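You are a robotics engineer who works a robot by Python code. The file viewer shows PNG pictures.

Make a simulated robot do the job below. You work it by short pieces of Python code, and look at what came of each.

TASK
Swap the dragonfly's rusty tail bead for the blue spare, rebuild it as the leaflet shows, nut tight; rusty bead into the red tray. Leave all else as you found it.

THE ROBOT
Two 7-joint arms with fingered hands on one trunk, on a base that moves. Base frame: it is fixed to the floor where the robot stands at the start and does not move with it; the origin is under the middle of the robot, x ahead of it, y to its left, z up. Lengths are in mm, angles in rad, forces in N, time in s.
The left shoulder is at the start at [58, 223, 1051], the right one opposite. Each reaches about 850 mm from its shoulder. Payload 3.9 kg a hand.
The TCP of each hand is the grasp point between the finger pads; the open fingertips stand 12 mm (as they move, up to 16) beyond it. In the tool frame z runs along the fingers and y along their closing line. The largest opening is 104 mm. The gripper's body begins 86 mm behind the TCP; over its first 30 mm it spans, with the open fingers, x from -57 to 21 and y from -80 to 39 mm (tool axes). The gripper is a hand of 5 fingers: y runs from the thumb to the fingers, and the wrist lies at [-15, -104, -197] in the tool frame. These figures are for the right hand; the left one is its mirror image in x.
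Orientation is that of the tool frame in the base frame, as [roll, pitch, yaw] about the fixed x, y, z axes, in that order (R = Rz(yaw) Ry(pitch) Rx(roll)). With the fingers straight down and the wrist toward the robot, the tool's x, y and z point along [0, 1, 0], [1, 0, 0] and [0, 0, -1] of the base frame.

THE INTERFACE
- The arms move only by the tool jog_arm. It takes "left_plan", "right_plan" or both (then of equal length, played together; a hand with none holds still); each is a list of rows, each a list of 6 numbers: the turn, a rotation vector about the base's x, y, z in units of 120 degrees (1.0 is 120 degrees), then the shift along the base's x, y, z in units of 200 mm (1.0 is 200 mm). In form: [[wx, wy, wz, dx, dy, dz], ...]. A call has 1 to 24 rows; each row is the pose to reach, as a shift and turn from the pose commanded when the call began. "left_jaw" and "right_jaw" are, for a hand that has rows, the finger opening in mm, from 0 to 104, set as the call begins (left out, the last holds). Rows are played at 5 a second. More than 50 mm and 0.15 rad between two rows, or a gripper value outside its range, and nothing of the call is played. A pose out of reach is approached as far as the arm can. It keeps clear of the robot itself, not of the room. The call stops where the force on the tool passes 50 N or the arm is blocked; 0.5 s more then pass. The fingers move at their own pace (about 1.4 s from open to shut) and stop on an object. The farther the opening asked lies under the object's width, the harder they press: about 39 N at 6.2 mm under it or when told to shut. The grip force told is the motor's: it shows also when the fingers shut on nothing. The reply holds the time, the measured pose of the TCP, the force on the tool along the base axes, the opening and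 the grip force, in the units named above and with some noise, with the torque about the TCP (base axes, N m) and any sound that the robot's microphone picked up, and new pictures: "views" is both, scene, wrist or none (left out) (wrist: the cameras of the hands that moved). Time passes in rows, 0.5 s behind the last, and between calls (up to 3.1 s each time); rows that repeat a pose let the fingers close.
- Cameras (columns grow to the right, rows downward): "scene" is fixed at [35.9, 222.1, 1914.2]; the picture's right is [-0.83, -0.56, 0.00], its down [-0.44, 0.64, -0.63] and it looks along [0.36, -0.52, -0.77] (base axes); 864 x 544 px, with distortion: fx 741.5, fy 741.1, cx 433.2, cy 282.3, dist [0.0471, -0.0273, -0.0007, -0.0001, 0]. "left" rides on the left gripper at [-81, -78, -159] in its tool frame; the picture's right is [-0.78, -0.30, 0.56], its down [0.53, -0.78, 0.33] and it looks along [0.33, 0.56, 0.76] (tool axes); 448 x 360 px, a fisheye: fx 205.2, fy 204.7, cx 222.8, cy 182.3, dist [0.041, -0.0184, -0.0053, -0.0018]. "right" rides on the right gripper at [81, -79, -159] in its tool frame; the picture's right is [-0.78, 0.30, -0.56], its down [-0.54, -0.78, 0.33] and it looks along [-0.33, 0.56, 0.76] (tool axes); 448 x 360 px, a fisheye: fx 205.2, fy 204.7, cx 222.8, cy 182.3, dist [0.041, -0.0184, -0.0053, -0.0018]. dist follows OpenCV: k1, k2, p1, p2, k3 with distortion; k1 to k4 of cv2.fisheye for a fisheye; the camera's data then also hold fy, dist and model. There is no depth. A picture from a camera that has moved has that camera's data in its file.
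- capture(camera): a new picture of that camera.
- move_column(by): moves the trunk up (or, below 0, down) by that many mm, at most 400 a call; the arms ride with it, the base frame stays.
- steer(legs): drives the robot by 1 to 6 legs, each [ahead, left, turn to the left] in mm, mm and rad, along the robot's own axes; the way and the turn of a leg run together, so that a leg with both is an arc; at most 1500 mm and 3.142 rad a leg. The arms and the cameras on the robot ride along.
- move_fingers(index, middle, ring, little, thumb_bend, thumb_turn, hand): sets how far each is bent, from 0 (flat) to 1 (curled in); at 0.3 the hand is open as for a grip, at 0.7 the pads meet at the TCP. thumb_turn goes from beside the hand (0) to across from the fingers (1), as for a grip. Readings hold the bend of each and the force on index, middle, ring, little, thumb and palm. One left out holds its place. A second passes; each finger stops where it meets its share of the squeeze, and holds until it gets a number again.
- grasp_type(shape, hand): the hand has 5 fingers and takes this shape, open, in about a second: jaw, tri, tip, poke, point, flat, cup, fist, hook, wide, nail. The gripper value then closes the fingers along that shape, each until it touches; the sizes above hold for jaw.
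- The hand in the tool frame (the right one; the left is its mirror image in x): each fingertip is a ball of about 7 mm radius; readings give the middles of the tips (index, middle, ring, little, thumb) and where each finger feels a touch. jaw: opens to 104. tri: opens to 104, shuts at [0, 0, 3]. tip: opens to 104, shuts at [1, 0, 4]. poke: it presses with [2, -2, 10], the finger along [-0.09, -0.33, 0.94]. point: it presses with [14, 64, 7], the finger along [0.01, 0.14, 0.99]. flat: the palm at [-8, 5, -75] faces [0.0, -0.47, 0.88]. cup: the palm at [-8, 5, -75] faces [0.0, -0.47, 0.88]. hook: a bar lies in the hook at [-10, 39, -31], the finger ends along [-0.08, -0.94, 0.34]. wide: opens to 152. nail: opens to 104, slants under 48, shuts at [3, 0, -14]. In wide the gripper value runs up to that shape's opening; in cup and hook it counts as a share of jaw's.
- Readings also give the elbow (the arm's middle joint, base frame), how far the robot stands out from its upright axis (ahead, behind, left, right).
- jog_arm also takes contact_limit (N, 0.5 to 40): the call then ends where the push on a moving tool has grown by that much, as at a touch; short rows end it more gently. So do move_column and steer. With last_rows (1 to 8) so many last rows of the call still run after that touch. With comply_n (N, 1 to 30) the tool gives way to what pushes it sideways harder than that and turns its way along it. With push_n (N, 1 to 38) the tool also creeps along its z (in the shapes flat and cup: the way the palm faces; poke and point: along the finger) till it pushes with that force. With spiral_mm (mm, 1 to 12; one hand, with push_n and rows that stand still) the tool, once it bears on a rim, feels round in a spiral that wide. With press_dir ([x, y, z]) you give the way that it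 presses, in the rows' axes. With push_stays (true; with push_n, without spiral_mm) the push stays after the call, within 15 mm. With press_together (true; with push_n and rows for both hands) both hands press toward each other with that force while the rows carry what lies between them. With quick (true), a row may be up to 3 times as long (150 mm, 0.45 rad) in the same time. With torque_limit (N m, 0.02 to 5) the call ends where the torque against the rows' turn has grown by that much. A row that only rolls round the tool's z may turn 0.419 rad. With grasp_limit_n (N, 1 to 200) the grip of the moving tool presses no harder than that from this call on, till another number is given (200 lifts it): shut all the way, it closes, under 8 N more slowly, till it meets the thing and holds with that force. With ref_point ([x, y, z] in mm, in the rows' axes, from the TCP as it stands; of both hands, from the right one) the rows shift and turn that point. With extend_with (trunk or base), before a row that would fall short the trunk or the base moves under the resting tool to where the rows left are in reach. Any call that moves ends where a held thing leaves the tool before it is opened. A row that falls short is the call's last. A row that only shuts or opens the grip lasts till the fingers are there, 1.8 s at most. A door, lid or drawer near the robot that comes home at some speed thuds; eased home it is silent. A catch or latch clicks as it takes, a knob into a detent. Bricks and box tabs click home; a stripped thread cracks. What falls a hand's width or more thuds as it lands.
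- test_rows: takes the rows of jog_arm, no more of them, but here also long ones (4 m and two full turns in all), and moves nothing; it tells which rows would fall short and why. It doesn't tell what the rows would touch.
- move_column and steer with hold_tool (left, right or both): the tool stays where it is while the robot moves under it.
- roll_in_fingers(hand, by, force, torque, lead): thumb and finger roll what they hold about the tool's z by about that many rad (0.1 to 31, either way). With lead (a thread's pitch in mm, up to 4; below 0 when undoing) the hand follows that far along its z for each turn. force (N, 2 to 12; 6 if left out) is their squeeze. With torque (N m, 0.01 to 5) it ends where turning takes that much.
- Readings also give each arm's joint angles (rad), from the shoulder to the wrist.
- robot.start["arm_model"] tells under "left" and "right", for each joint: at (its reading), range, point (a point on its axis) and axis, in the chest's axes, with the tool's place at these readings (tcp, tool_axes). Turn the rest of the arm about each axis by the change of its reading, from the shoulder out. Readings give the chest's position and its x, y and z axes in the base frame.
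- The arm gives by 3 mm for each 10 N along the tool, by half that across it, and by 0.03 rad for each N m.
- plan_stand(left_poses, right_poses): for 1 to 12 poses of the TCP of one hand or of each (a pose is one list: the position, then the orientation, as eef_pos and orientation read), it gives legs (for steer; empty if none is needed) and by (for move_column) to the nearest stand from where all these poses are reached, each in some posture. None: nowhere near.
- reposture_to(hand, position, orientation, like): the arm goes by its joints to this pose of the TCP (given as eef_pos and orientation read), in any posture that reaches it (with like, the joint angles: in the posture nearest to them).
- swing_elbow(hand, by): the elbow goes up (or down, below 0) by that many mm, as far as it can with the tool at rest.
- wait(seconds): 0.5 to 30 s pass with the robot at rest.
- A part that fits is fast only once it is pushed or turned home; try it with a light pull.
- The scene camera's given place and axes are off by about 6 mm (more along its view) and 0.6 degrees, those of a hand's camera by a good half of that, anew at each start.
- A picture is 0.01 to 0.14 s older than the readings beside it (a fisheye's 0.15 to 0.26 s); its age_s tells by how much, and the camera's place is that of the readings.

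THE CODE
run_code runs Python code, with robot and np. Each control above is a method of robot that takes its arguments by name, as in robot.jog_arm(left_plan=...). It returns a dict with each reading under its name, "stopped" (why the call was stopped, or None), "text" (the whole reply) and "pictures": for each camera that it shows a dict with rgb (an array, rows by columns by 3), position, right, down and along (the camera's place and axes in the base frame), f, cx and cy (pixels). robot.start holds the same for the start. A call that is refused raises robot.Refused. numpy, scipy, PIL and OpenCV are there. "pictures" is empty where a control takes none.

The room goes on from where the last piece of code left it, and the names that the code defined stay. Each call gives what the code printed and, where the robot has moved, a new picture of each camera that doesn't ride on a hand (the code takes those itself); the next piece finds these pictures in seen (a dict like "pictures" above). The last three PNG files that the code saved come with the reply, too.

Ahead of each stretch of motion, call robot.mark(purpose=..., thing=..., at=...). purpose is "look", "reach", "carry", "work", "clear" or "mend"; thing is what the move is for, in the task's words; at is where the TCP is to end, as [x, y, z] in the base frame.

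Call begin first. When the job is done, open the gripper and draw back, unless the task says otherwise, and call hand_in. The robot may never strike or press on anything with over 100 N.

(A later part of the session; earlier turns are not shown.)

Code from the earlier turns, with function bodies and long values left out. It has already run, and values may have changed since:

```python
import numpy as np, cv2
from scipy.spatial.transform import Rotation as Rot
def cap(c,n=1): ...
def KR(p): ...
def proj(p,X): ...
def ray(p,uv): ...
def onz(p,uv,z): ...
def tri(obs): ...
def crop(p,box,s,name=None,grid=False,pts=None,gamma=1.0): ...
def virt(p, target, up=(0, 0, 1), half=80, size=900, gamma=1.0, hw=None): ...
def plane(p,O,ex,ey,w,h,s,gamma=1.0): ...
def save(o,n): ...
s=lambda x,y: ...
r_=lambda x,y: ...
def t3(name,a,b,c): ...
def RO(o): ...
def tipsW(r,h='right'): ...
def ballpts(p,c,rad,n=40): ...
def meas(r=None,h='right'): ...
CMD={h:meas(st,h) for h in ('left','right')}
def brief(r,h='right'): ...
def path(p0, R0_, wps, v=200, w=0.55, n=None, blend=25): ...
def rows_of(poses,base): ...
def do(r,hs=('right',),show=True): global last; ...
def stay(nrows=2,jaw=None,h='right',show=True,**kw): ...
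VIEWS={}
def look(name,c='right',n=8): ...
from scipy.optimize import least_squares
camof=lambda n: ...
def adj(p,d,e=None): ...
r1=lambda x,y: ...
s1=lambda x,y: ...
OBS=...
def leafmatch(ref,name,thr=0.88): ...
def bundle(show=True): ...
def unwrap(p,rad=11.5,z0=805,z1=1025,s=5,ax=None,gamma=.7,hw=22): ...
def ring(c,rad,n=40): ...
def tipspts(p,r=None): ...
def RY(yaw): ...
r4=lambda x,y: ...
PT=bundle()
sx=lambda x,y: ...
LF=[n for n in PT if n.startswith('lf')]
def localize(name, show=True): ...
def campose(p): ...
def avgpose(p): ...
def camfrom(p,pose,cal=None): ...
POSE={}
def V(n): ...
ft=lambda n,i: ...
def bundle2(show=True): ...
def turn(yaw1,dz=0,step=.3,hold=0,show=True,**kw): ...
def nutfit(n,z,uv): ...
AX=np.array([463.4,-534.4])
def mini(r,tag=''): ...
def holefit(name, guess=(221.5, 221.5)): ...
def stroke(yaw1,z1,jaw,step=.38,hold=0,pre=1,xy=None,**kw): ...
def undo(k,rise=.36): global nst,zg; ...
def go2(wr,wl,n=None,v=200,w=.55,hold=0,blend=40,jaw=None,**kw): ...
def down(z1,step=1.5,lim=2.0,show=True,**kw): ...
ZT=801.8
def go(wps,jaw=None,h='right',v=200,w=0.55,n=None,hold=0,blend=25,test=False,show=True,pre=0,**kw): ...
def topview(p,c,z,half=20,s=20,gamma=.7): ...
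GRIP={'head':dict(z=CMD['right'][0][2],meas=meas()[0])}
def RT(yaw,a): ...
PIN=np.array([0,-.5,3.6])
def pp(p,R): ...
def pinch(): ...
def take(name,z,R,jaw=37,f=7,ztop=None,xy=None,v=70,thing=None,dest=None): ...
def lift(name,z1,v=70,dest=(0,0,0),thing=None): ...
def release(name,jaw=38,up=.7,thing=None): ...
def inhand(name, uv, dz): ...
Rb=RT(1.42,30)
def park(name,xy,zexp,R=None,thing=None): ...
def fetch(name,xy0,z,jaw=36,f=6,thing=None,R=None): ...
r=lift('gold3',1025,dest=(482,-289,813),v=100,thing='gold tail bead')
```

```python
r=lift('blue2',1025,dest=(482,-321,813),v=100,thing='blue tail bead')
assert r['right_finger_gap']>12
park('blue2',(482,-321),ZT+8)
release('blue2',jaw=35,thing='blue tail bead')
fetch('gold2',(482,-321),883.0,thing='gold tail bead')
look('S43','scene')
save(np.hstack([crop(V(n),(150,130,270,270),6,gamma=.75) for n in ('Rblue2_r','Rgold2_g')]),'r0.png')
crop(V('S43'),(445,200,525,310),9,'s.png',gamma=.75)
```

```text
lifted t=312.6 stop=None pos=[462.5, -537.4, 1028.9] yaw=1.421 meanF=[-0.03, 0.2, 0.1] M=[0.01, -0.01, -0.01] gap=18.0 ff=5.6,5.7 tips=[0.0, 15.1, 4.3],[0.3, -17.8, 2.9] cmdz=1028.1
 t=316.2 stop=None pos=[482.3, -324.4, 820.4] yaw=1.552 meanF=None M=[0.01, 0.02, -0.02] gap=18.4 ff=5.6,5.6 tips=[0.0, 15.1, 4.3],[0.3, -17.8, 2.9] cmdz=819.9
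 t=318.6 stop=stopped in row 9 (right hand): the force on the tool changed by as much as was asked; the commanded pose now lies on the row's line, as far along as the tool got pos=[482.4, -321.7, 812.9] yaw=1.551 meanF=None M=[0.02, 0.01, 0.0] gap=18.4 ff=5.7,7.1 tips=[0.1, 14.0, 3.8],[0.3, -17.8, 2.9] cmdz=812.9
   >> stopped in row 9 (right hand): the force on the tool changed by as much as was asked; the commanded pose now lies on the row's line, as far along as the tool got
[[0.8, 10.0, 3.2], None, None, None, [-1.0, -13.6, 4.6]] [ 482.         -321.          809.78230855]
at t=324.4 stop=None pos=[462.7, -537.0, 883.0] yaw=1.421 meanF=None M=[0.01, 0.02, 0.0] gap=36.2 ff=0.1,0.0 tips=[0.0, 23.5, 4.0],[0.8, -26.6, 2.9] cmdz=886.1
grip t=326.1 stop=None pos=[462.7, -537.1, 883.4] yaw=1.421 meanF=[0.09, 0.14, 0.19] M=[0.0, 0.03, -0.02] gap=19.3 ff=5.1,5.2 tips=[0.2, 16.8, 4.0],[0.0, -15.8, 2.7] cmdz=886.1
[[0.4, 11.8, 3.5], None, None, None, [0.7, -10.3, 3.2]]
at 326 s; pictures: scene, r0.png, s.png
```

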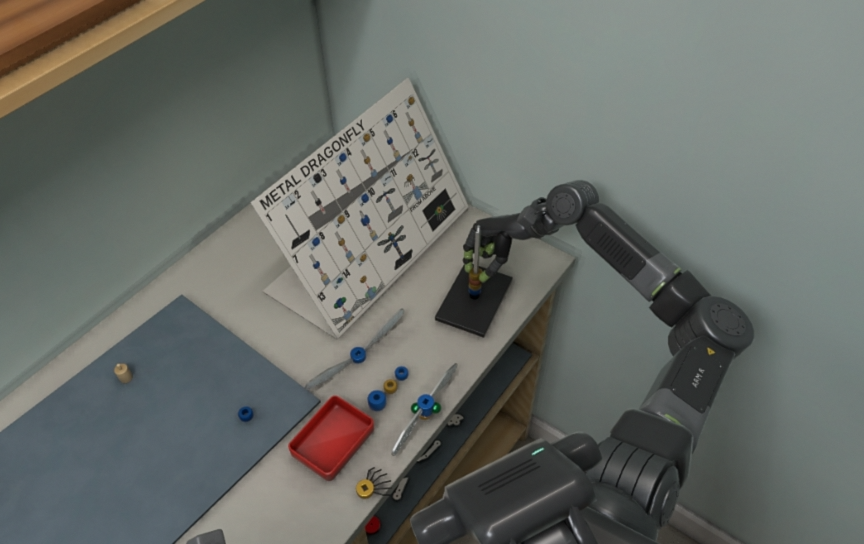

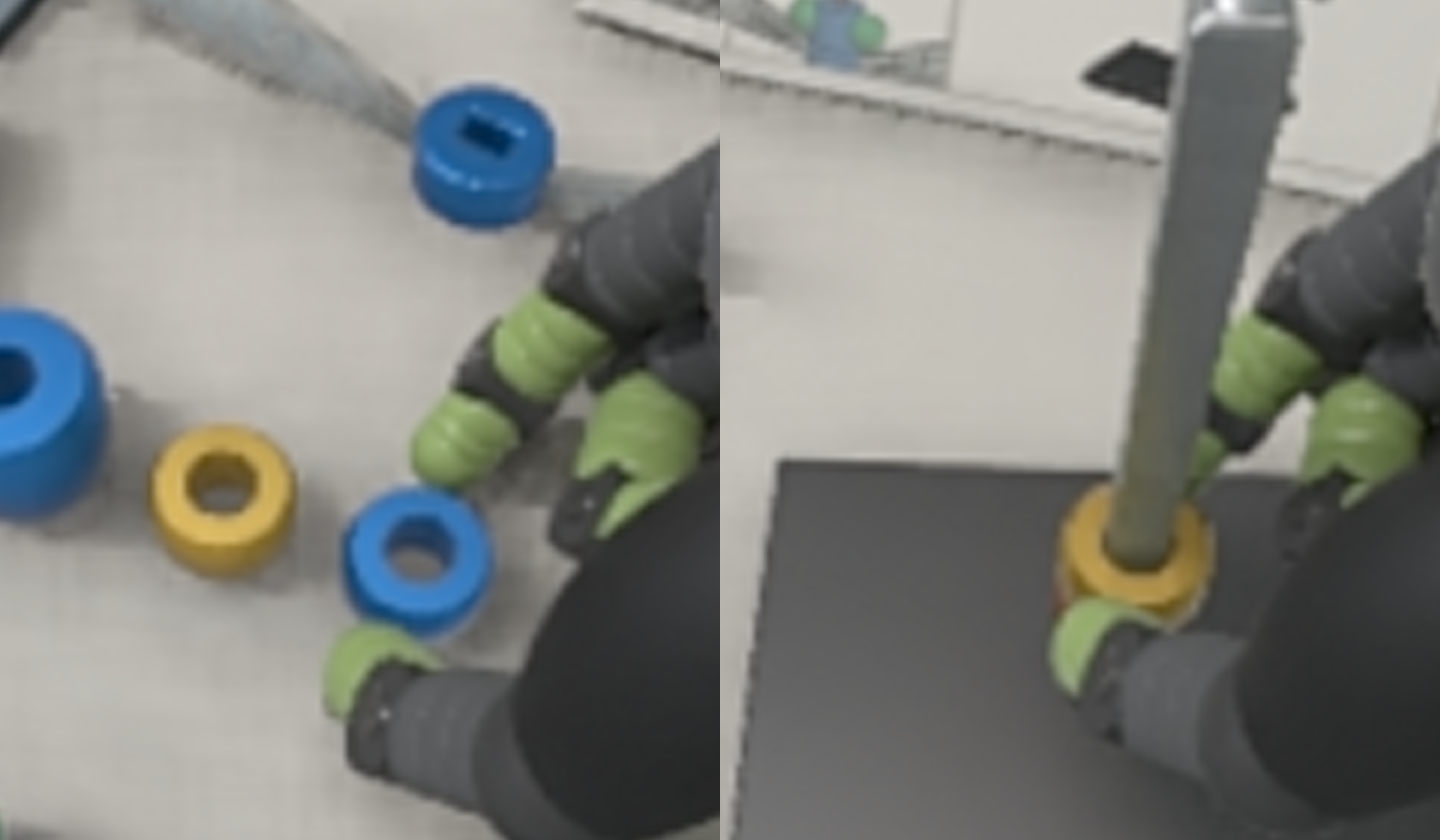

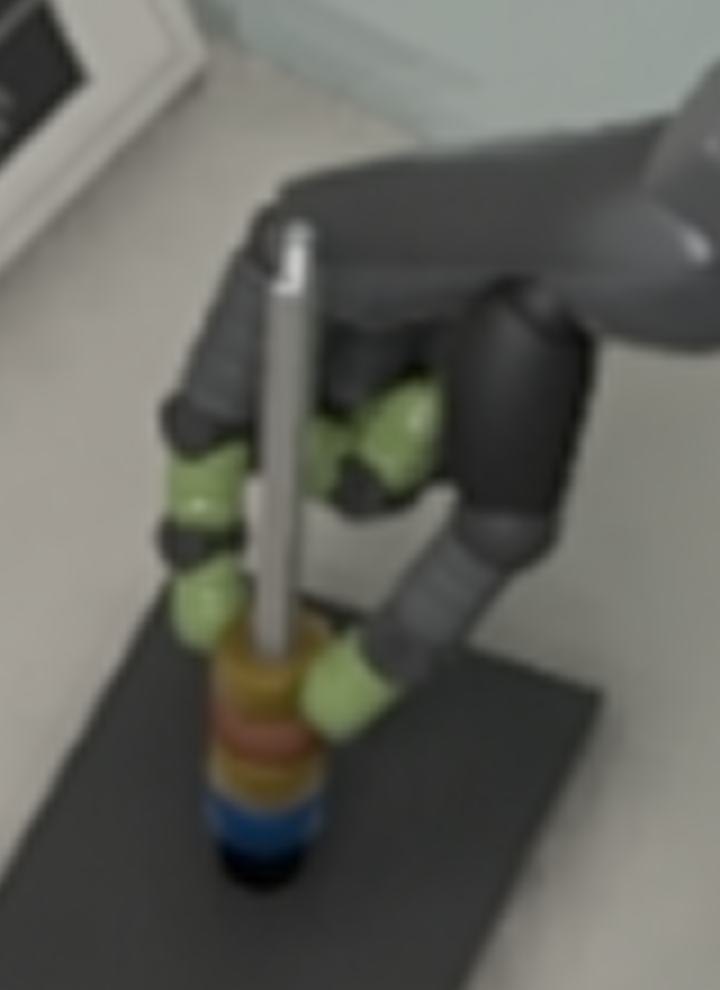

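```python
def sync(k=.4,kr=.3):
    p,R=meas();c,Rc=CMD['right']
    CMD['right']=(c+k*(p-c),Rot.from_rotvec(kr*Rot.from_matrix(R@Rc.T).as_rotvec()).as_matrix()@Rc)
sync(.6);GRIP['gold2']['z']=pinch()[2]
r=lift('gold2',1025,dest=(482,-353,813),v=100,thing='gold tail bead')
assert r['right_finger_gap']>12
sync()
park('gold2',(482,-353),ZT+8)
release('gold2',jaw=35,thing='gold tail bead')
sync(.5)
fetch('rusty',(482,-353),868.5,thing='rusty bead')
look('S44','scene')
save(np.hstack([crop(V(n),(150,130,270,270),6,gamma=.75) for n in ('Rgold2_r','Rrusty_g')]),'r0.png')
crop(V('S44'),(445,200,525,310),9,'s.png',gamma=.75)
```

```text
lifted t=328.6 stop=None pos=[462.5, -537.4, 1029.7] yaw=1.421 meanF=[-0.1, 0.24, 0.06] M=[-0.01, -0.01, -0.01] gap=19.3 ff=5.1,5.1 tips=[-0.3, 16.1, 4.1],[0.0, -15.8, 2.7] cmdz=1028.1
 t=331.1 stop=None pos=[483.4, -354.1, 819.6] yaw=1.548 meanF=None M=[0.01, -0.02, 0.01] gap=19.5 ff=4.7,4.7 tips=[-0.3, 16.1, 4.1],[0.4, -15.7, 1.7] cmdz=819.9
 t=333.5 stop=stopped in row 9 (right hand): the force on the tool changed by as much as was asked; the commanded pose now lies on the row's line, as far along as the tool got pos=[482.7, -353.9, 813.4] yaw=1.546 meanF=None M=[0.01, -0.01, 0.0] gap=19.5 ff=5.2,5.5 tips=[-0.3, 16.1, 4.1],[0.3, -15.7, 3.3] cmdz=813.4
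   >> stopped in row 9 (right hand): the force on the tool changed by as much as was asked; the commanded pose now lies on the row's line, as far along as the tool got
[[0.2, 11.5, 3.8], None, None, None, [0.3, -10.7, 3.0]] [ 482.         -353.          810.28230855]
at t=339.2 stop=None pos=[464.2, -536.5, 871.8] yaw=1.422 meanF=None M=[-0.04, 0.0, 0.0] gap=35.7 ff=0.1,0.1 tips=[0.0, 24.6, 3.1],[0.3, -26.1, 2.8] cmdz=871.6
grip t=341.2 stop=None pos=[463.1, -536.8, 871.7] yaw=1.422 meanF=[0.7, -0.01, 0.0] M=[0.0, 0.02, 0.0] gap=18.2 ff=6.0,4.8 tips=[-0.8, 14.2, 4.5],[0.1, -18.5, 3.2] cmdz=871.6
[[-0.5, 9.9, 3.8], None, None, None, [-0.4, -12.7, 3.4]]
at 341 s; pictures: scene, r0.png, s.png
```

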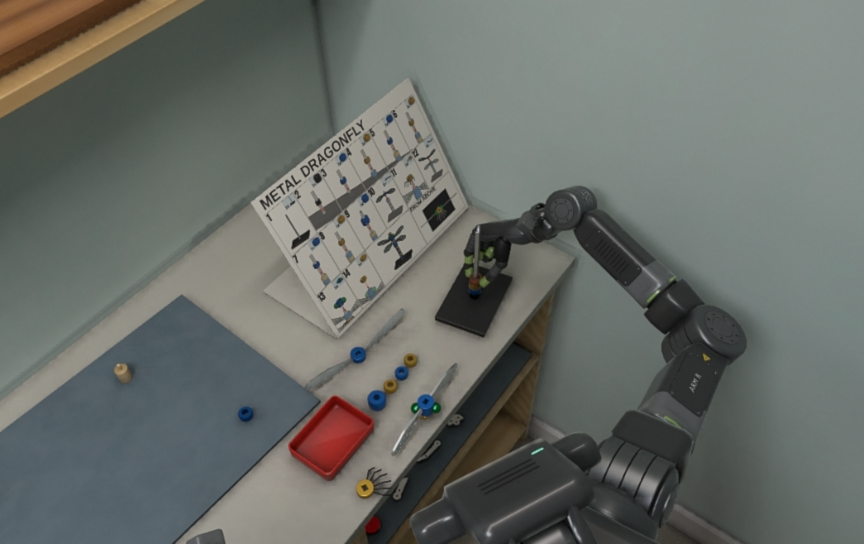

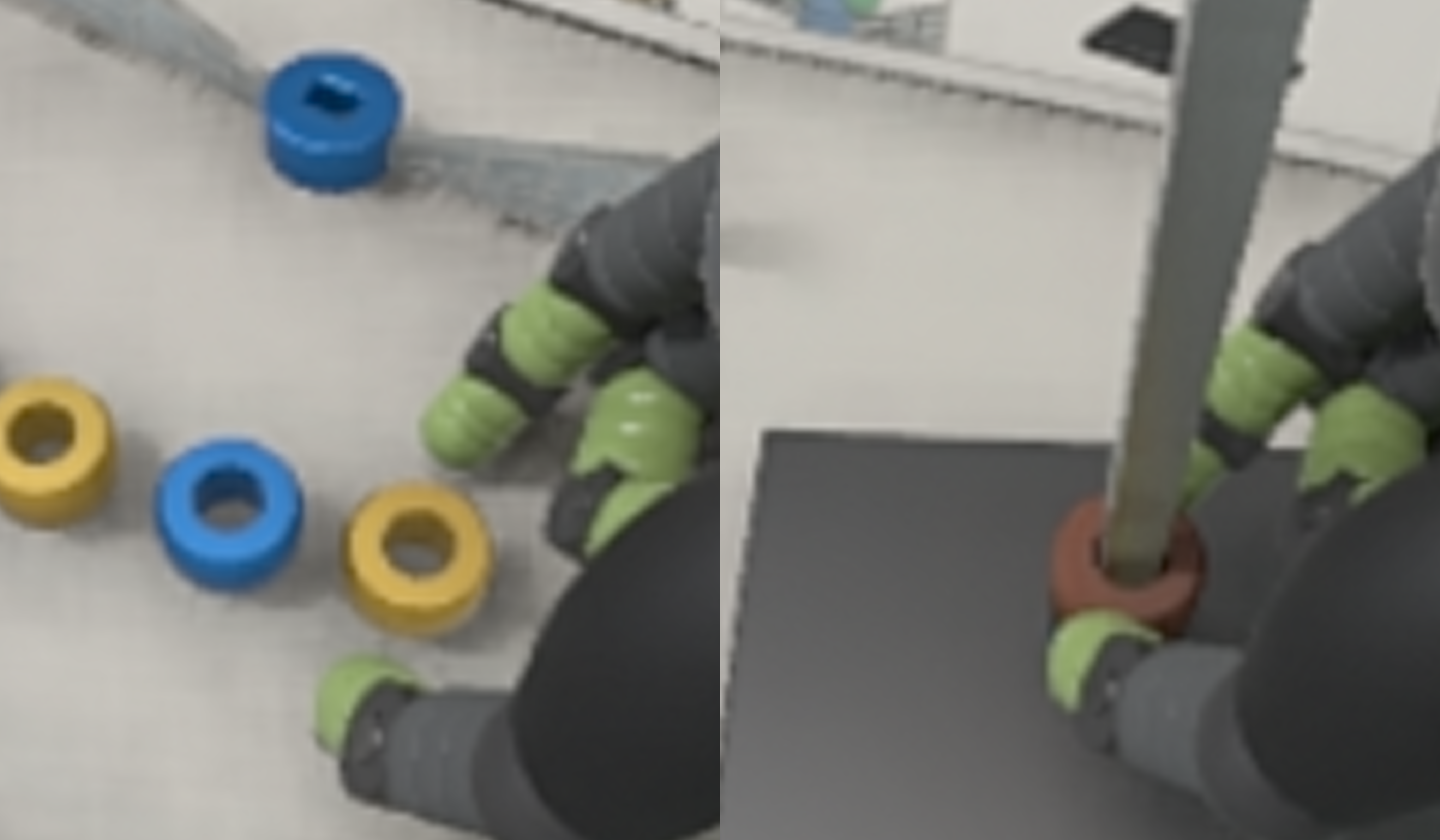

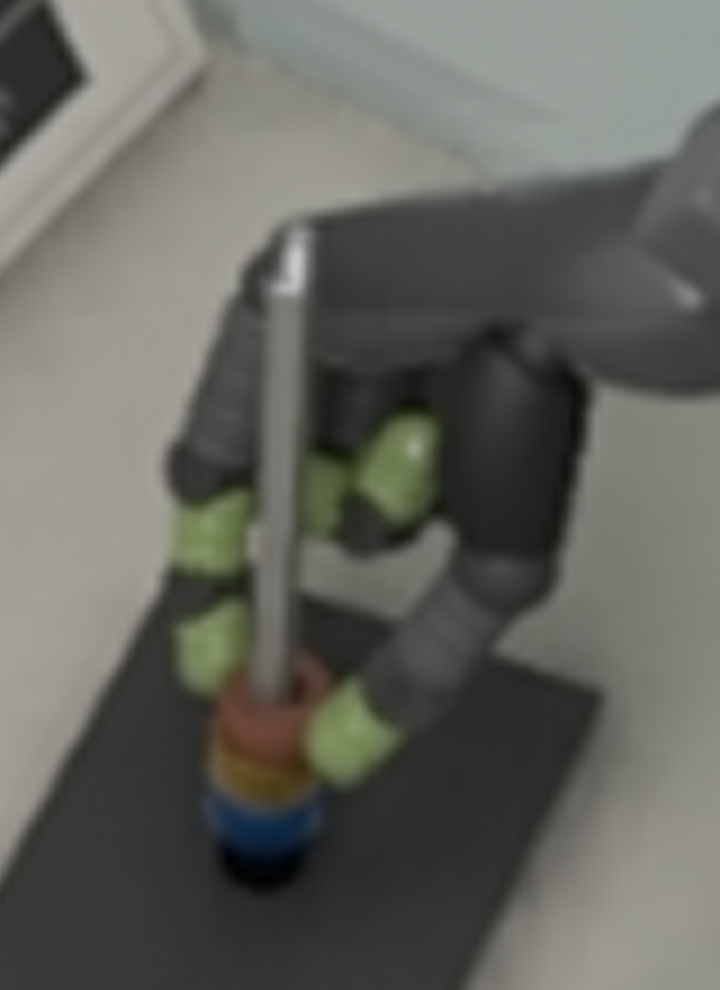

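```python
TP=np.array([498,-148.])
r=lift('rusty',1025,dest=(498,-148,815),v=100,thing='rusty bead')
assert r['right_finger_gap']>12
sync();look('S45','scene',12)
Rt=RT(1.15,8)
wr=[pp(np.r_[AX,1042],Rb),pp((480,-380,1035),RT(1.35,24)),pp(np.r_[TP,930],Rt),pp(np.r_[TP,ZT+20],Rt)]
t=go(wr,test=True);assert t.startswith('every'),t
r=go(wr,v=190,blend=50,show=False);mini(r)
r=down(ZT+7,step=1.2,lim=1.5,show=False);mini(r);print(r.get('right_touch'),pinch())
look('Rrusty_d')
crop(V('Rrusty_d'),(110,110,330,330),4,'r0.png',gamma=.75)
crop(V('S45'),(445,190,525,320),8,'s.png',gamma=.75)
```

```text
lifted t=343.8 stop=None pos=[464.1, -537.8, 1027.6] yaw=1.424 meanF=[0.45, -0.01, 0.02] M=[0.0, 0.0, 0.0] gap=16.1 ff=5.5,5.6 tips=[1.1, 14.2, 4.2],[0.1, -18.5, 3.2] cmdz=1028.1
 t=348.1 stop=None pos=[497.5, -147.2, 825.0] yaw=1.149 meanF=None M=[0.0, 0.0, -0.03] gap=14.8 ff=5.1,5.1 tips=[0.3, 14.0, 5.2],[2.5, -18.6, 3.5] cmdz=825.4
 t=350.0 stop=stopped in row 7 (right hand): the force on the tool changed by as much as was asked; the commanded pose now lies on the row's line, as far along as the tool got pos=[498.8, -147.5, 821.1] yaw=1.149 meanF=None M=[0.0, -0.04, -0.03] gap=16.5 ff=6.0,5.9 tips=[0.9, 14.3, 3.8],[0.5, -17.4, 3.4] cmdz=821.1
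   >> stopped in row 7 (right hand): the force on the tool changed by as much as was asked; the commanded pose now lies on the row's line, as far along as the tool got
[[0.6, 9.7, 4.2], None, None, None, [1.4, -12.3, 3.1]] [ 498.         -148.          817.53503495]
at 350 s; pictures: scene, r0.png, s.png
```

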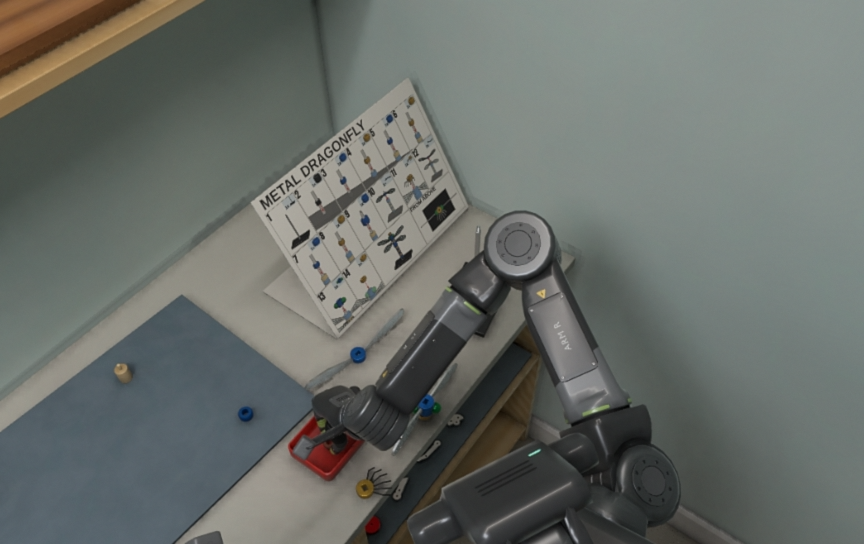

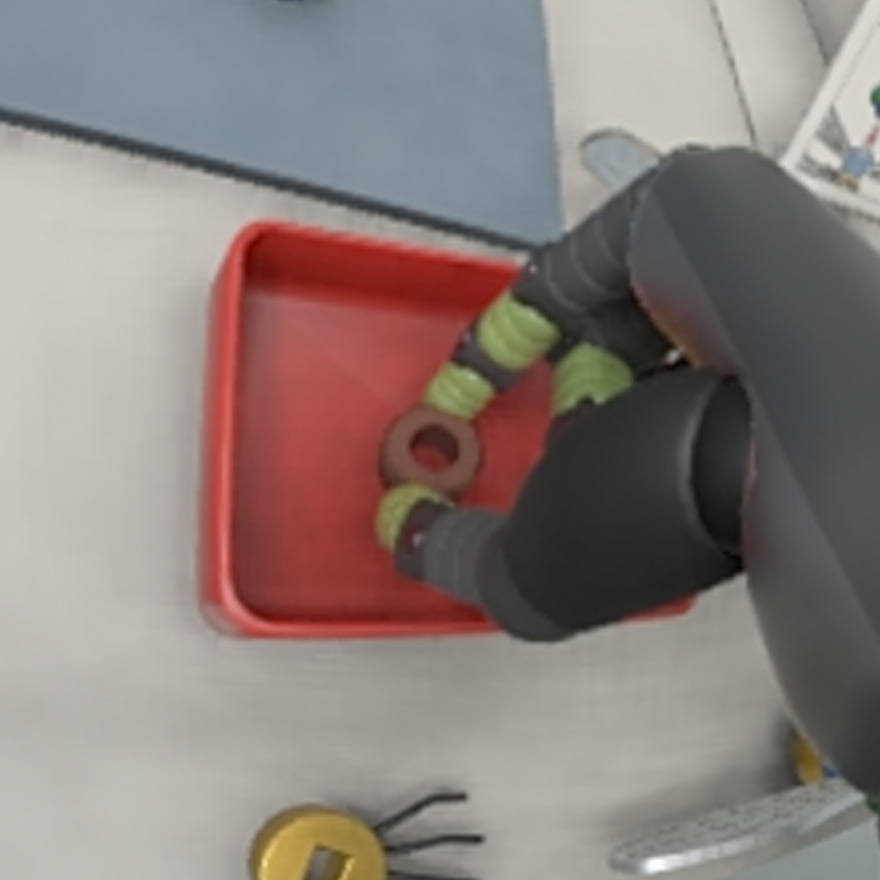

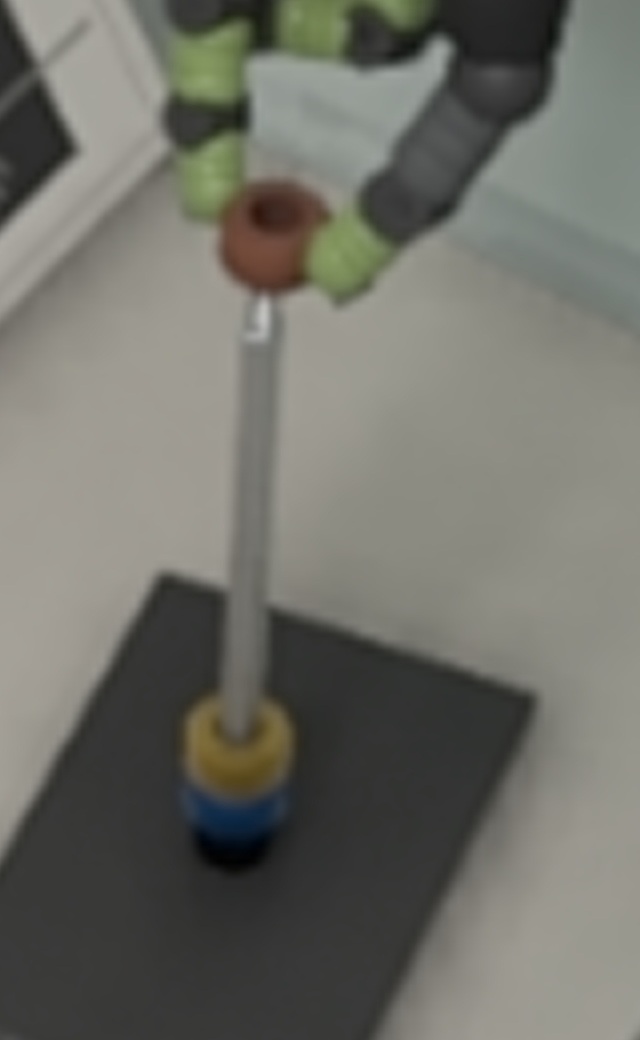

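```python
release('rusty',jaw=32,up=.3,thing='rusty bead')
sync(.5)
SP=np.array([650.3,-108.4]);Rs=RT(1.50,30)
robot.mark(purpose='reach',thing='blue spare bead',at=[650,-110,816])
wr=[pp(np.r_[TP,885],Rt),pp(np.r_[SP[0]-15,SP[1]-3,890],Rs),pp(np.r_[SP,865],Rs),pp(np.r_[SP,838],Rs)]
t=go(wr,test=True);assert t.startswith('every'),t
r=go(wr,jaw=36,v=160,blend=35,hold=2,show=False);mini(r)
look('R46');look('S46','scene');p=V('R46')
def borefit(name,c,z,rad=5.9,R2=10.0,show=None,rng=4.0):
    # fit the circular bore and outer top edge of a bead on the plane z, by radial edge strength
    p=V(name) if isinstance(name,str) else name;s_=6;half=22
    im=plane(p,(c[0]+half,c[1]+half,z),(0,-1,0),(-1,0,0),2*half,2*half,s_,1.0).astype(np.float32)
    t=np.linspace(0,2*np.pi,60,endpoint=False);best=[]
    g=np.arange(-rng,rng+.01,.2)
    def smp(cx,cy,r):
        u=((half-(cy[...,None]+r*np.sin(t)))*s_).astype(np.float32).reshape(-1,60);v=((half-(cx[...,None]+r*np.cos(t)))*s_).astype(np.float32).reshape(-1,60)
        return cv2.remap(im,u,v,cv2.INTER_LINEAR)
    gx,gy=np.meshgrid(g,g,indexing='ij')
    sc=np.sqrt(np.linalg.norm(smp(gx,gy,rad+.8)-smp(gx,gy,rad-.8),axis=2)).mean(1)
    i=np.argmax(sc);return np.array([c[0]+gx.ravel()[i],c[1]+gy.ravel()[i]])
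b=borefit('R46',SP,ZT+3+14);print(b,tri([(p,proj(p,np.r_[b,ZT+17])[0]),(V('S46'),(225+277/14,393+258/14))]))
save(np.hstack([crop(V('Rrusty_r'),(160,170,270,280),7,gamma=.75),crop(p,(160,170,270,280),7,gamma=.75,pts=proj(p,ring(np.r_[b,ZT+17],5.9,24)))]),'r0.png')
for n,xy in (('gold2',(482,-353)),('blue2',(482,-321)),('gold3',(482,-289))):
    print(n,borefit('R'+n+'_r',xy,ZT+14),borefit('Rgold2_r',xy,ZT+14))
```

```text
t=354.5 stop=None pos=[649.8, -109.0, 840.2] yaw=1.499 meanF=[0.3, -0.11, -0.14] M=[-0.03, 0.0, 0.0] gap=35.2 ff=0.0,0.0 tips=[-0.7, 24.7, 3.8],[-0.6, -26.2, 4.0] cmdz=841.1
[ 649.3 -107.2] (array([ 646.72515633, -107.31739951,  825.59088087]), [array([-0. , -0.1]), array([0., 0.])])
gold2 [ 482.8 -351.4] [ 482.8 -351.4]
blue2 [ 480.4 -320.8] [ 480.4 -321.6]
gold3 [ 480.4 -288.6] [ 481.  -289.2]
at 355 s; pictures: scene, r0.png
```

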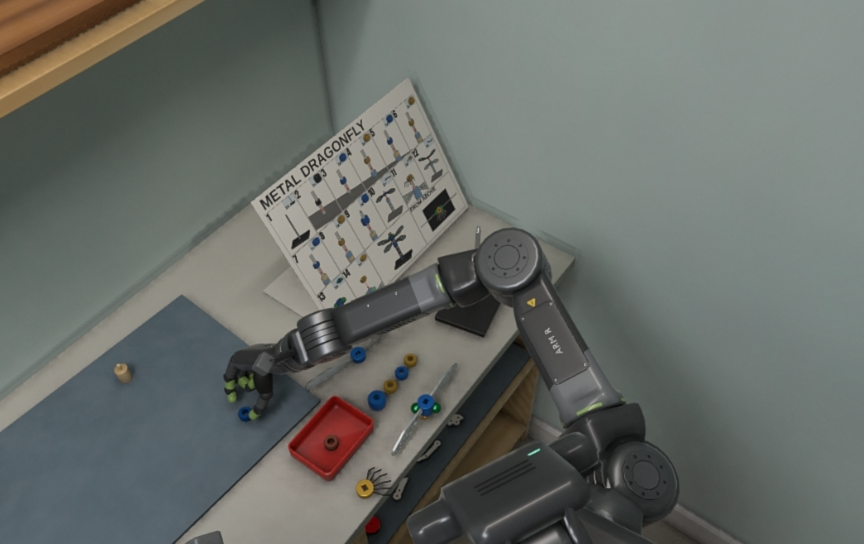

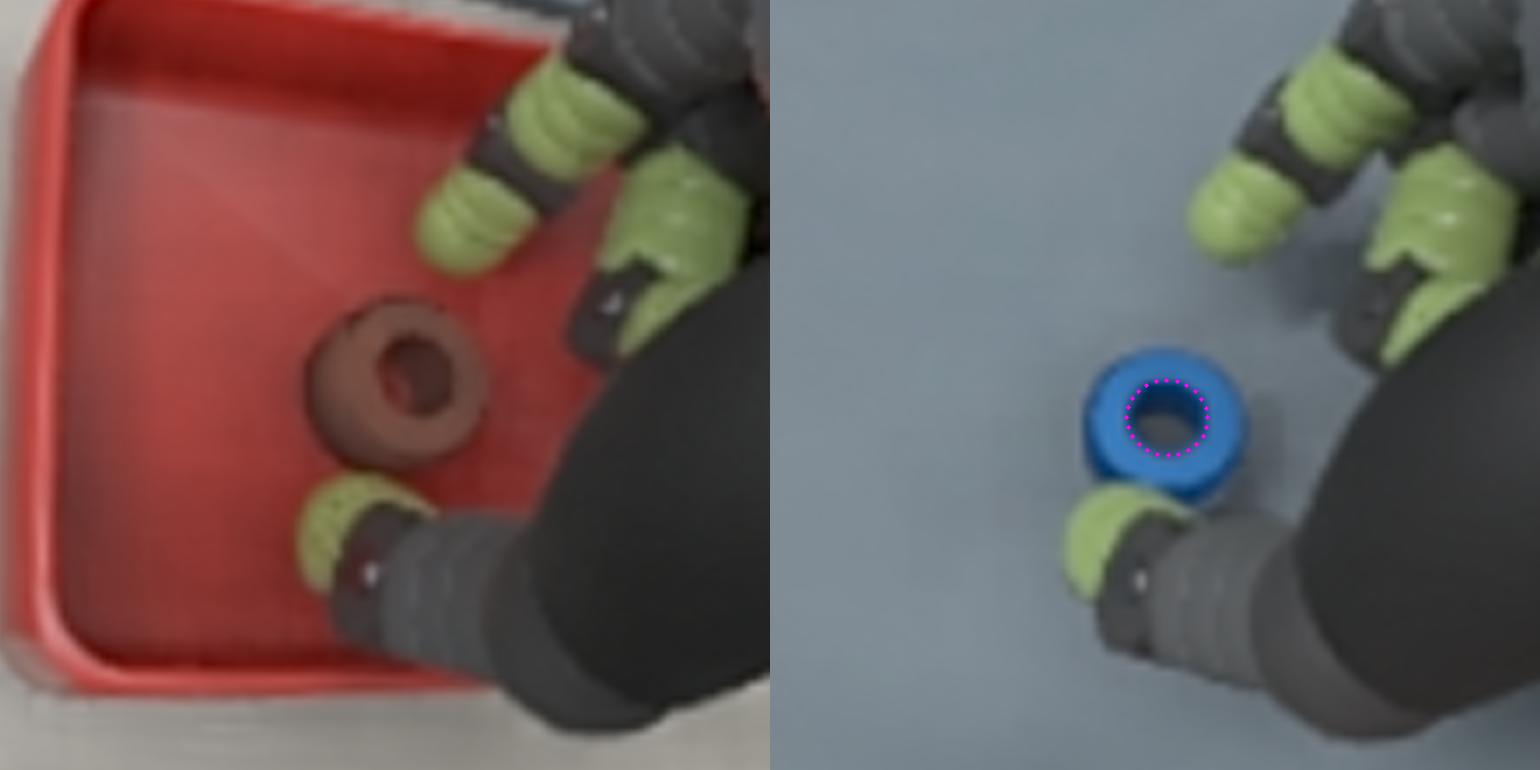

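```python
sync(.4)
go([pp(np.r_[b,819],Rs)],v=50,show=False)
r=down(ZT+10,step=1.0,lim=1.2,show=False);mini(r);print(r.get('right_touch'),pinch())
r=go([(CMD['right'][0]+[0,0,.8],None)],n=1,hold=3,jaw=0,grasp_limit_n=6,show=False);mini(r,'grip');print(r.get('right_touch'))
look('Rspare_g');GRIP['spare']=dict(zg=pinch()[2])
save(np.hstack([crop(V(n),(170,170,270,270),7,gamma=.75) for n in ('Rspare_g','Rblue2_l')]),'r0.png')
```

```text
t=356.8 stop=stopped in row 3 (right hand): the force on the tool changed by as much as was asked; the commanded pose now lies on the row's line, as far along as the tool got pos=[649.5, -109.9, 819.7] yaw=1.499 meanF=None M=[-0.01, 0.0, -0.03] gap=35.4 ff=0.1,0.6 tips=[-0.7, 24.7, 3.8],[-0.6, -26.2, 4.0] cmdz=819.7
   >> stopped in row 3 (right hand): the force on the tool changed by as much as was asked; the commanded pose now lies on the row's line, as far along as the tool got
[None, None, None, None, [-4.9, -27.9, 11.2]] [ 649.3        -107.2         816.58230855]
grip t=358.9 stop=None pos=[649.4, -109.4, 821.2] yaw=1.499 meanF=[0.07, 0.0, 0.07] M=[-0.02, 0.02, -0.03] gap=16.9 ff=5.5,5.3 tips=[0.2, 15.6, 3.9],[-0.5, -19.6, 2.8] cmdz=820.5
[[-1.9, 10.1, 3.9], None, None, None, [2.4, -12.6, 4.0]]
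at 359 s; pictures: scene, r0.png
```

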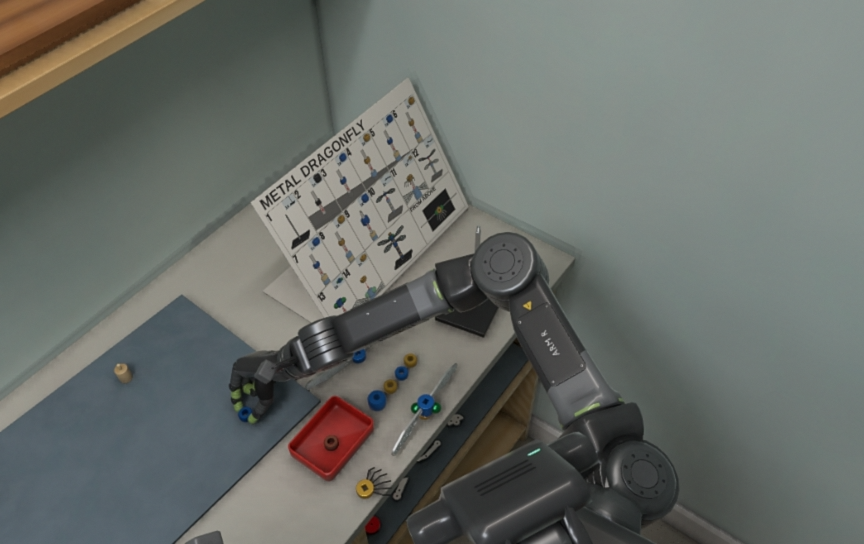

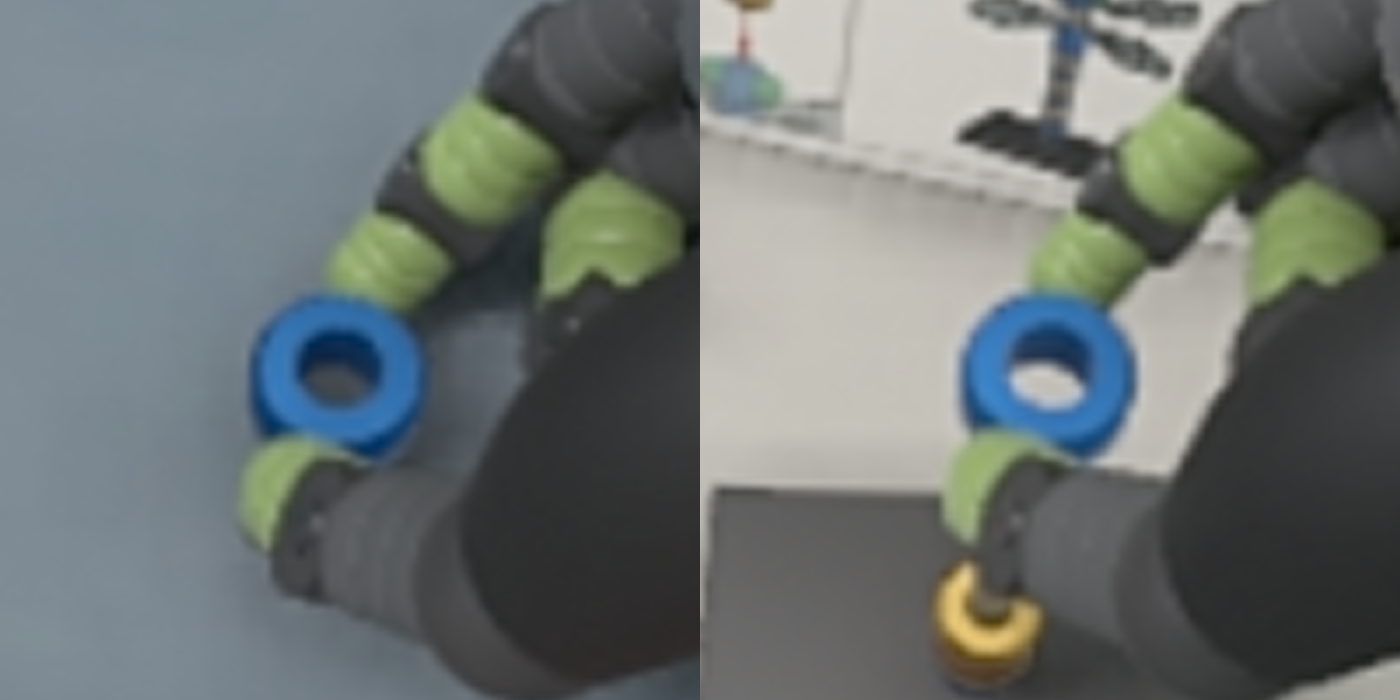

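```python
def loc6(name,show=False):
    p0=avgpose(VIEWS[name]);POSE.pop(name,None)
    keep={k:dict(v) for k,v in OBS.items()}
    leafmatch('S0',name)
    pr=[(PT[n],OBS[n][name]) for n in LF if name in OBS[n]]
    OBS.clear();OBS.update(keep)
    if len(pr)<12: print(name,'few',len(pr));return p0
    X=np.array([a for a,b in pr]);U=np.array([b for a,b in pr])
    mk=lambda e:(p0[0]+e[:3],Rot.from_rotvec(e[3:]).as_matrix()@p0[1])
    f=lambda e:np.r_[((proj(camfrom(VIEWS[name],mk(e)),X)-U)/.2).ravel(),e[:3]/1.0,e[3:]/.0012]
    so=least_squares(f,np.zeros(6),loss='soft_l1',x_scale=[1,1,1,.002,.002,.002])
    POSE[name]=mk(so.x)
    if show: print(name,len(pr),'shift',so.x[:3].round(2),(so.x[3:]*1e3).round(1),'rms px',(np.sqrt(np.mean(so.fun[:-6]**2))*.2).round(2))
    return POSE[name]
tipobs={'R19':(150+577/10,180+453/10),'Rupper_g':(140+765/8,160+408/8),'R30':(150+(1284-840)/6,160+352/6),'Rlegs_g':(150+537/6,160+273/6),
 'R33':(150+(1186-720)/6,160+293/6),'R38':(150+(1161-720)/6,150+289/6),'Rthorax_g':(150+474/6,140+206/6),'Rgold3_g':(150+(1220-720)/6,140+97/6),'Rblue2_g':(150+(1253-720)/6,130+38/6)}
for n in tipobs: loc6(n,True)
TIP,e=tri([(V(n),uv) for n,uv in tipobs.items()]);print(TIP,e)
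ims=[]
for n in tipobs:
    p=V(n);u=proj(p,TIP)[0];ims.append(crop(p,(u[0]-14,u[1]-14,u[0]+14,u[1]+14),11,pts=proj(p,ring(TIP,2.9,16)),gamma=1.2)[:300,:300])
save(np.vstack([np.hstack(ims[:5]),np.hstack(ims[5:]+[ims[0]*0])]),'r0.png')
for n,rad in (('Rgold3_l',5.9),('Rblue2_l',5.9),('Rgold2_l',5.9),('Rrusty_l',5.9)):
    pos,R=loc6(n,True);c=pos+R@PIN
    print(n,c.round(1),borefit(n,c[:2],c[2]+6))
```

```text
R19 61 shift [ 0.15  0.4  -0.01] [0.7 0.  0.3] rms px 0.05
Rupper_g 64 shift [ 1.   -0.66  0.44] [-0.2 -0.   0.1] rms px 0.03
R30 66 shift [ 0.21 -0.48 -0.17] [-3.4 -1.3  0.4] rms px 1.05
Rlegs_g 55 shift [ 0.53 -1.04  0.51] [-1.9 -1.6 -0.5] rms px 0.15
R33 66 shift [ 0.17 -1.18 -1.22] [0.3 0.8 0. ] rms px 0.05
R38 74 shift [ 1.07 -1.11  0.49] [-0.2 -0.8  0.1] rms px 0.07
Rthorax_g 77 shift [-0.21 -0.75 -0.29] [-0.3 -0.8  0.1] rms px 0.09
Rgold3_g 74 shift [-0.17 -0.86  0.21] [-0.  -1.1  0. ] rms px 0.13
Rblue2_g 74 shift [ 0.46 -1.62 -0.24] [-0.5 -1.   0.3] rms px 0.16
[ 463.70479256 -534.80608769 1003.93004711] [array([0.3, 0.3]), array([-1. , -0.2]), array([ 0.4, -0.4]), array([-0.3, -0.2]), array([ 0.2, -0.4]), array([-0.3,  0.3]), array([-0.1, -0.3]), array([ 0.1, -0. ]), array([0.1, 0.4])]
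Rgold3_l 70 shift [-0.3  -0.88 -0.17] [-1.2  0.1 -0.1] rms px 0.11
Rgold3_l [ 463.4 -535.1 1025.4] [ 461.20866796 -535.51087407]
Rblue2_l 70 shift [-0.06 -0.37 -0.25] [ 0.4  0.3 -0.5] rms px 0.09
Rblue2_l [ 462.8 -535.3 1025. ] [ 460.55336725 -535.91153501]
Rgold2_l 70 shift [ 0.45 -0.25 -0.32] [-0.7  0.  -0.3] rms px 0.11
Rgold2_l [ 462.8 -535.4 1026. ] [ 462.17775266 -535.62826179]
Rrusty_l 70 shift [-0.69 -0.48 -0.14] [-0.1  0.  -1.2] rms px 0.09
Rrusty_l [ 463.5 -536.1 1024.3] [ 460.48442294 -535.14120801]
at 359 s; pictures: r0.png
```

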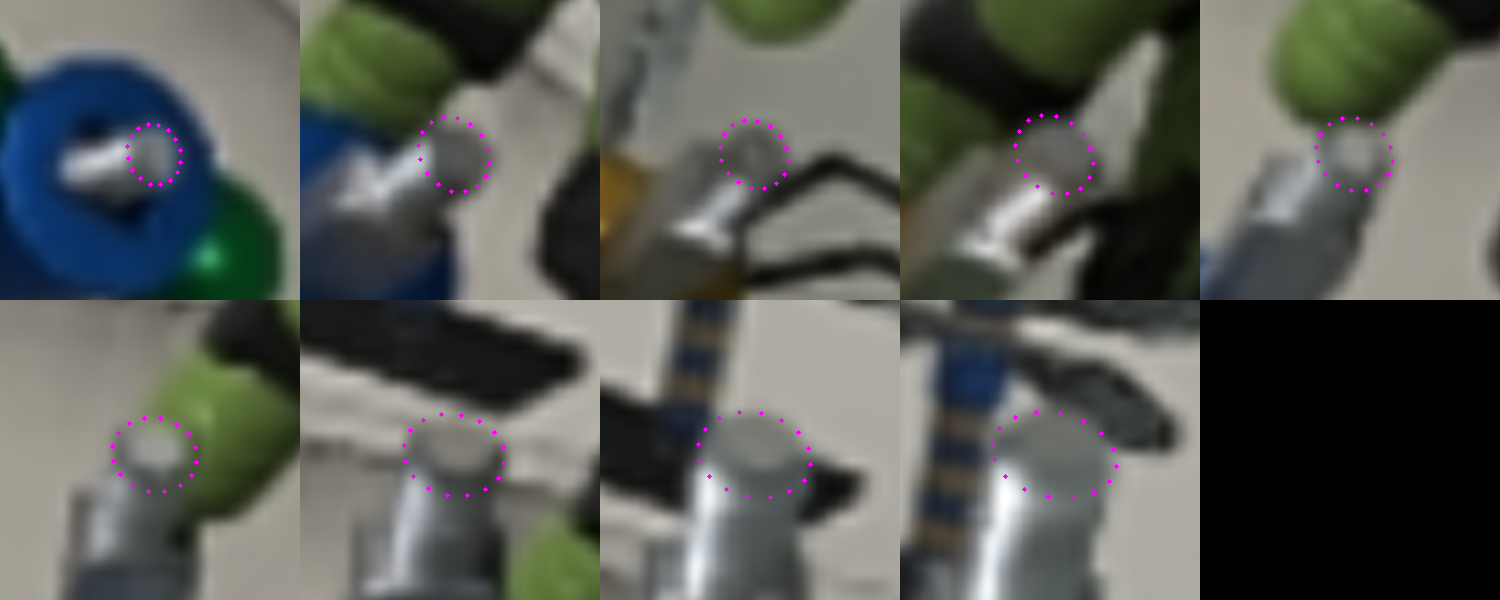

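```python
ims=[]
for n,zt in (('Rgold3_g',916),('Rblue2_g',902),('Rgold2_g',888),('Rrusty_g',874)):
    pos,R=loc6(n);c=pos+R@PIN;p=V(n)
    pts=np.vstack([proj(p,ring(np.r_[TIP[:2],zt],5.9,20)),proj(p,ring(np.r_[TIP[:2],zt],10.2,30))])
    ims.append(crop(p,(200,202,240,242),10,pts=pts,gamma=.8));print(n,c.round(1),VIEWS[n]['reading']['right_fingertips'][0],VIEWS[n]['reading']['right_fingertips'][4])
for n in ('Rgold3_l','Rblue2_l','Rgold2_l','Rrusty_l'):
    pos,R=POSE[n];c=pos+R@PIN;p=V(n);bb=borefit(n,c[:2],c[2]+6)
    pts=np.vstack([proj(p,ring(np.r_[bb,c[2]+6],5.9,20)),proj(p,ring(np.r_[bb,c[2]+6],10.2,30))])
    ims.append(crop(p,(200,202,240,242),10,pts=pts,gamma=.8))
save(np.vstack([np.hstack(ims[:4]),np.hstack(ims[4:])]),'r0.png')
```

```text
Rgold3_g [ 463.4 -534.8  910.4] [0.7, 14.7, 3.9] [0.0, -16.4, 2.9]
Rblue2_g [ 463.3 -534.4  895.5] [0.0, 15.1, 4.3] [0.3, -17.8, 2.9]
Rgold2_g [ 463.  -535.2  881.4] [0.2, 16.8, 4.0] [0.0, -15.8, 2.7]
Rrusty_g [ 463.7 -535.8  868. ] [-0.8, 14.2, 4.5] [0.1, -18.5, 3.2]
at 359 s; pictures: r0.png
```

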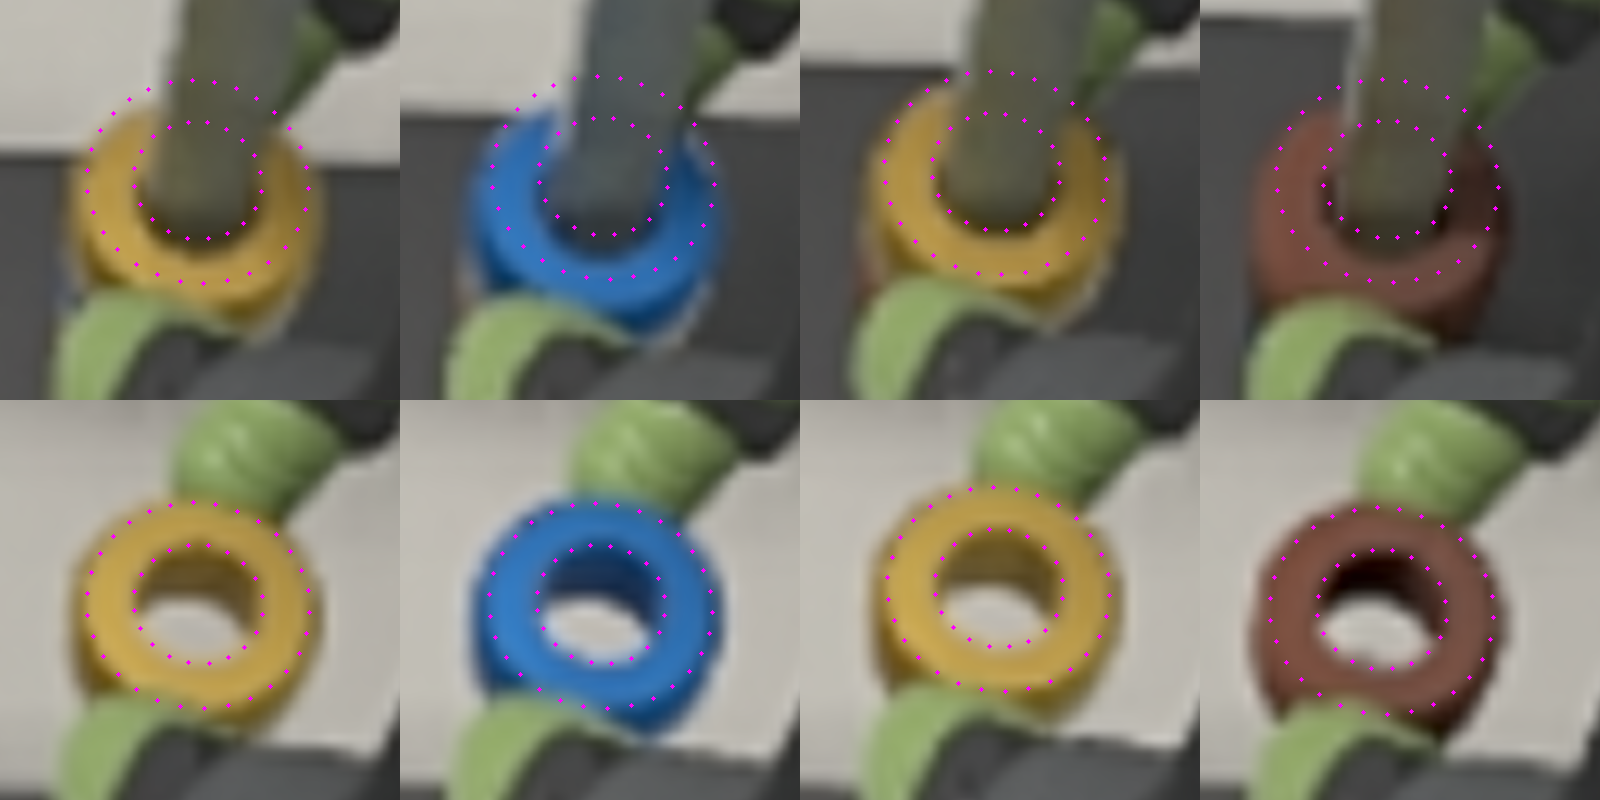

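```python
BIAS=np.array([-.9,-.2])
def boreoff(name,top,R1,rad=5.9):
    pos,R=POSE.get(name) or avgpose(VIEWS[name]);c=pos+R@PIN
    o=np.r_[borefit(name,c[:2],c[2]+top,rad=rad)-c[:2],top]
    return (R1@R.T@o)[:2]
def align(name,top,rad=5.9,fit=None):
    pos,R=loc6(name);c=pos+R@PIN
    bb=(fit or borefit)(name,c[:2],c[2]+top,rad=rad)
    err=TIP[:2]+BIAS-bb
    print('pinch seen',c.round(1),'cmd',pinch().round(1),'bore',bb.round(1),'correction',err.round(2))
    return err,bb,c
o=boreoff('Rspare_g',3.7,Rb);print(o)
xy=TIP[:2]+BIAS-o+[0,.6]
robot.mark(purpose='carry',thing='blue spare bead',at=[464,-536,873])
wr=[pp(np.r_[b,900],Rs),pp((540,-340,1040),Rb),pp(np.r_[xy,1042],Rb),pp(np.r_[xy,1021],Rb)]
t=go(wr,test=True);assert t.startswith('every'),t
r=go(wr,v=180,blend=40,hold=2,show=False);mini(r)
look('Rspare_h');look('S47','scene')
err,bb,c=align('Rspare_h',3.7)
p=V('Rspare_h')
crop(p,(185,185,255,265),10,'r0.png',gamma=.8,pts=np.vstack([proj(p,ring(np.r_[bb,c[2]+3.7],5.9,20)),proj(p,ring(TIP,2.5,12))]))
crop(V('S47'),(455,195,505,255),14,'s.png',gamma=.75)
```

```text
[-1.74379052  0.74066796]
 t=363.9 stop=None pos=[464.3, -537.3, 1024.4] yaw=1.419 meanF=[0.24, 0.11, -0.51] M=[0.01, 0.02, -0.02] gap=16.6 ff=5.1,5.1 tips=[0.2, 15.6, 3.9],[-0.5, -19.6, 2.8] cmdz=1024.1
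pinch seen [ 464.8 -537.9 1021.8] cmd [ 464.5 -535.1 1021. ] bore [ 463.4 -537.5] correction [-0.6   2.52]
at 364 s; pictures: scene, r0.png, s.png
```

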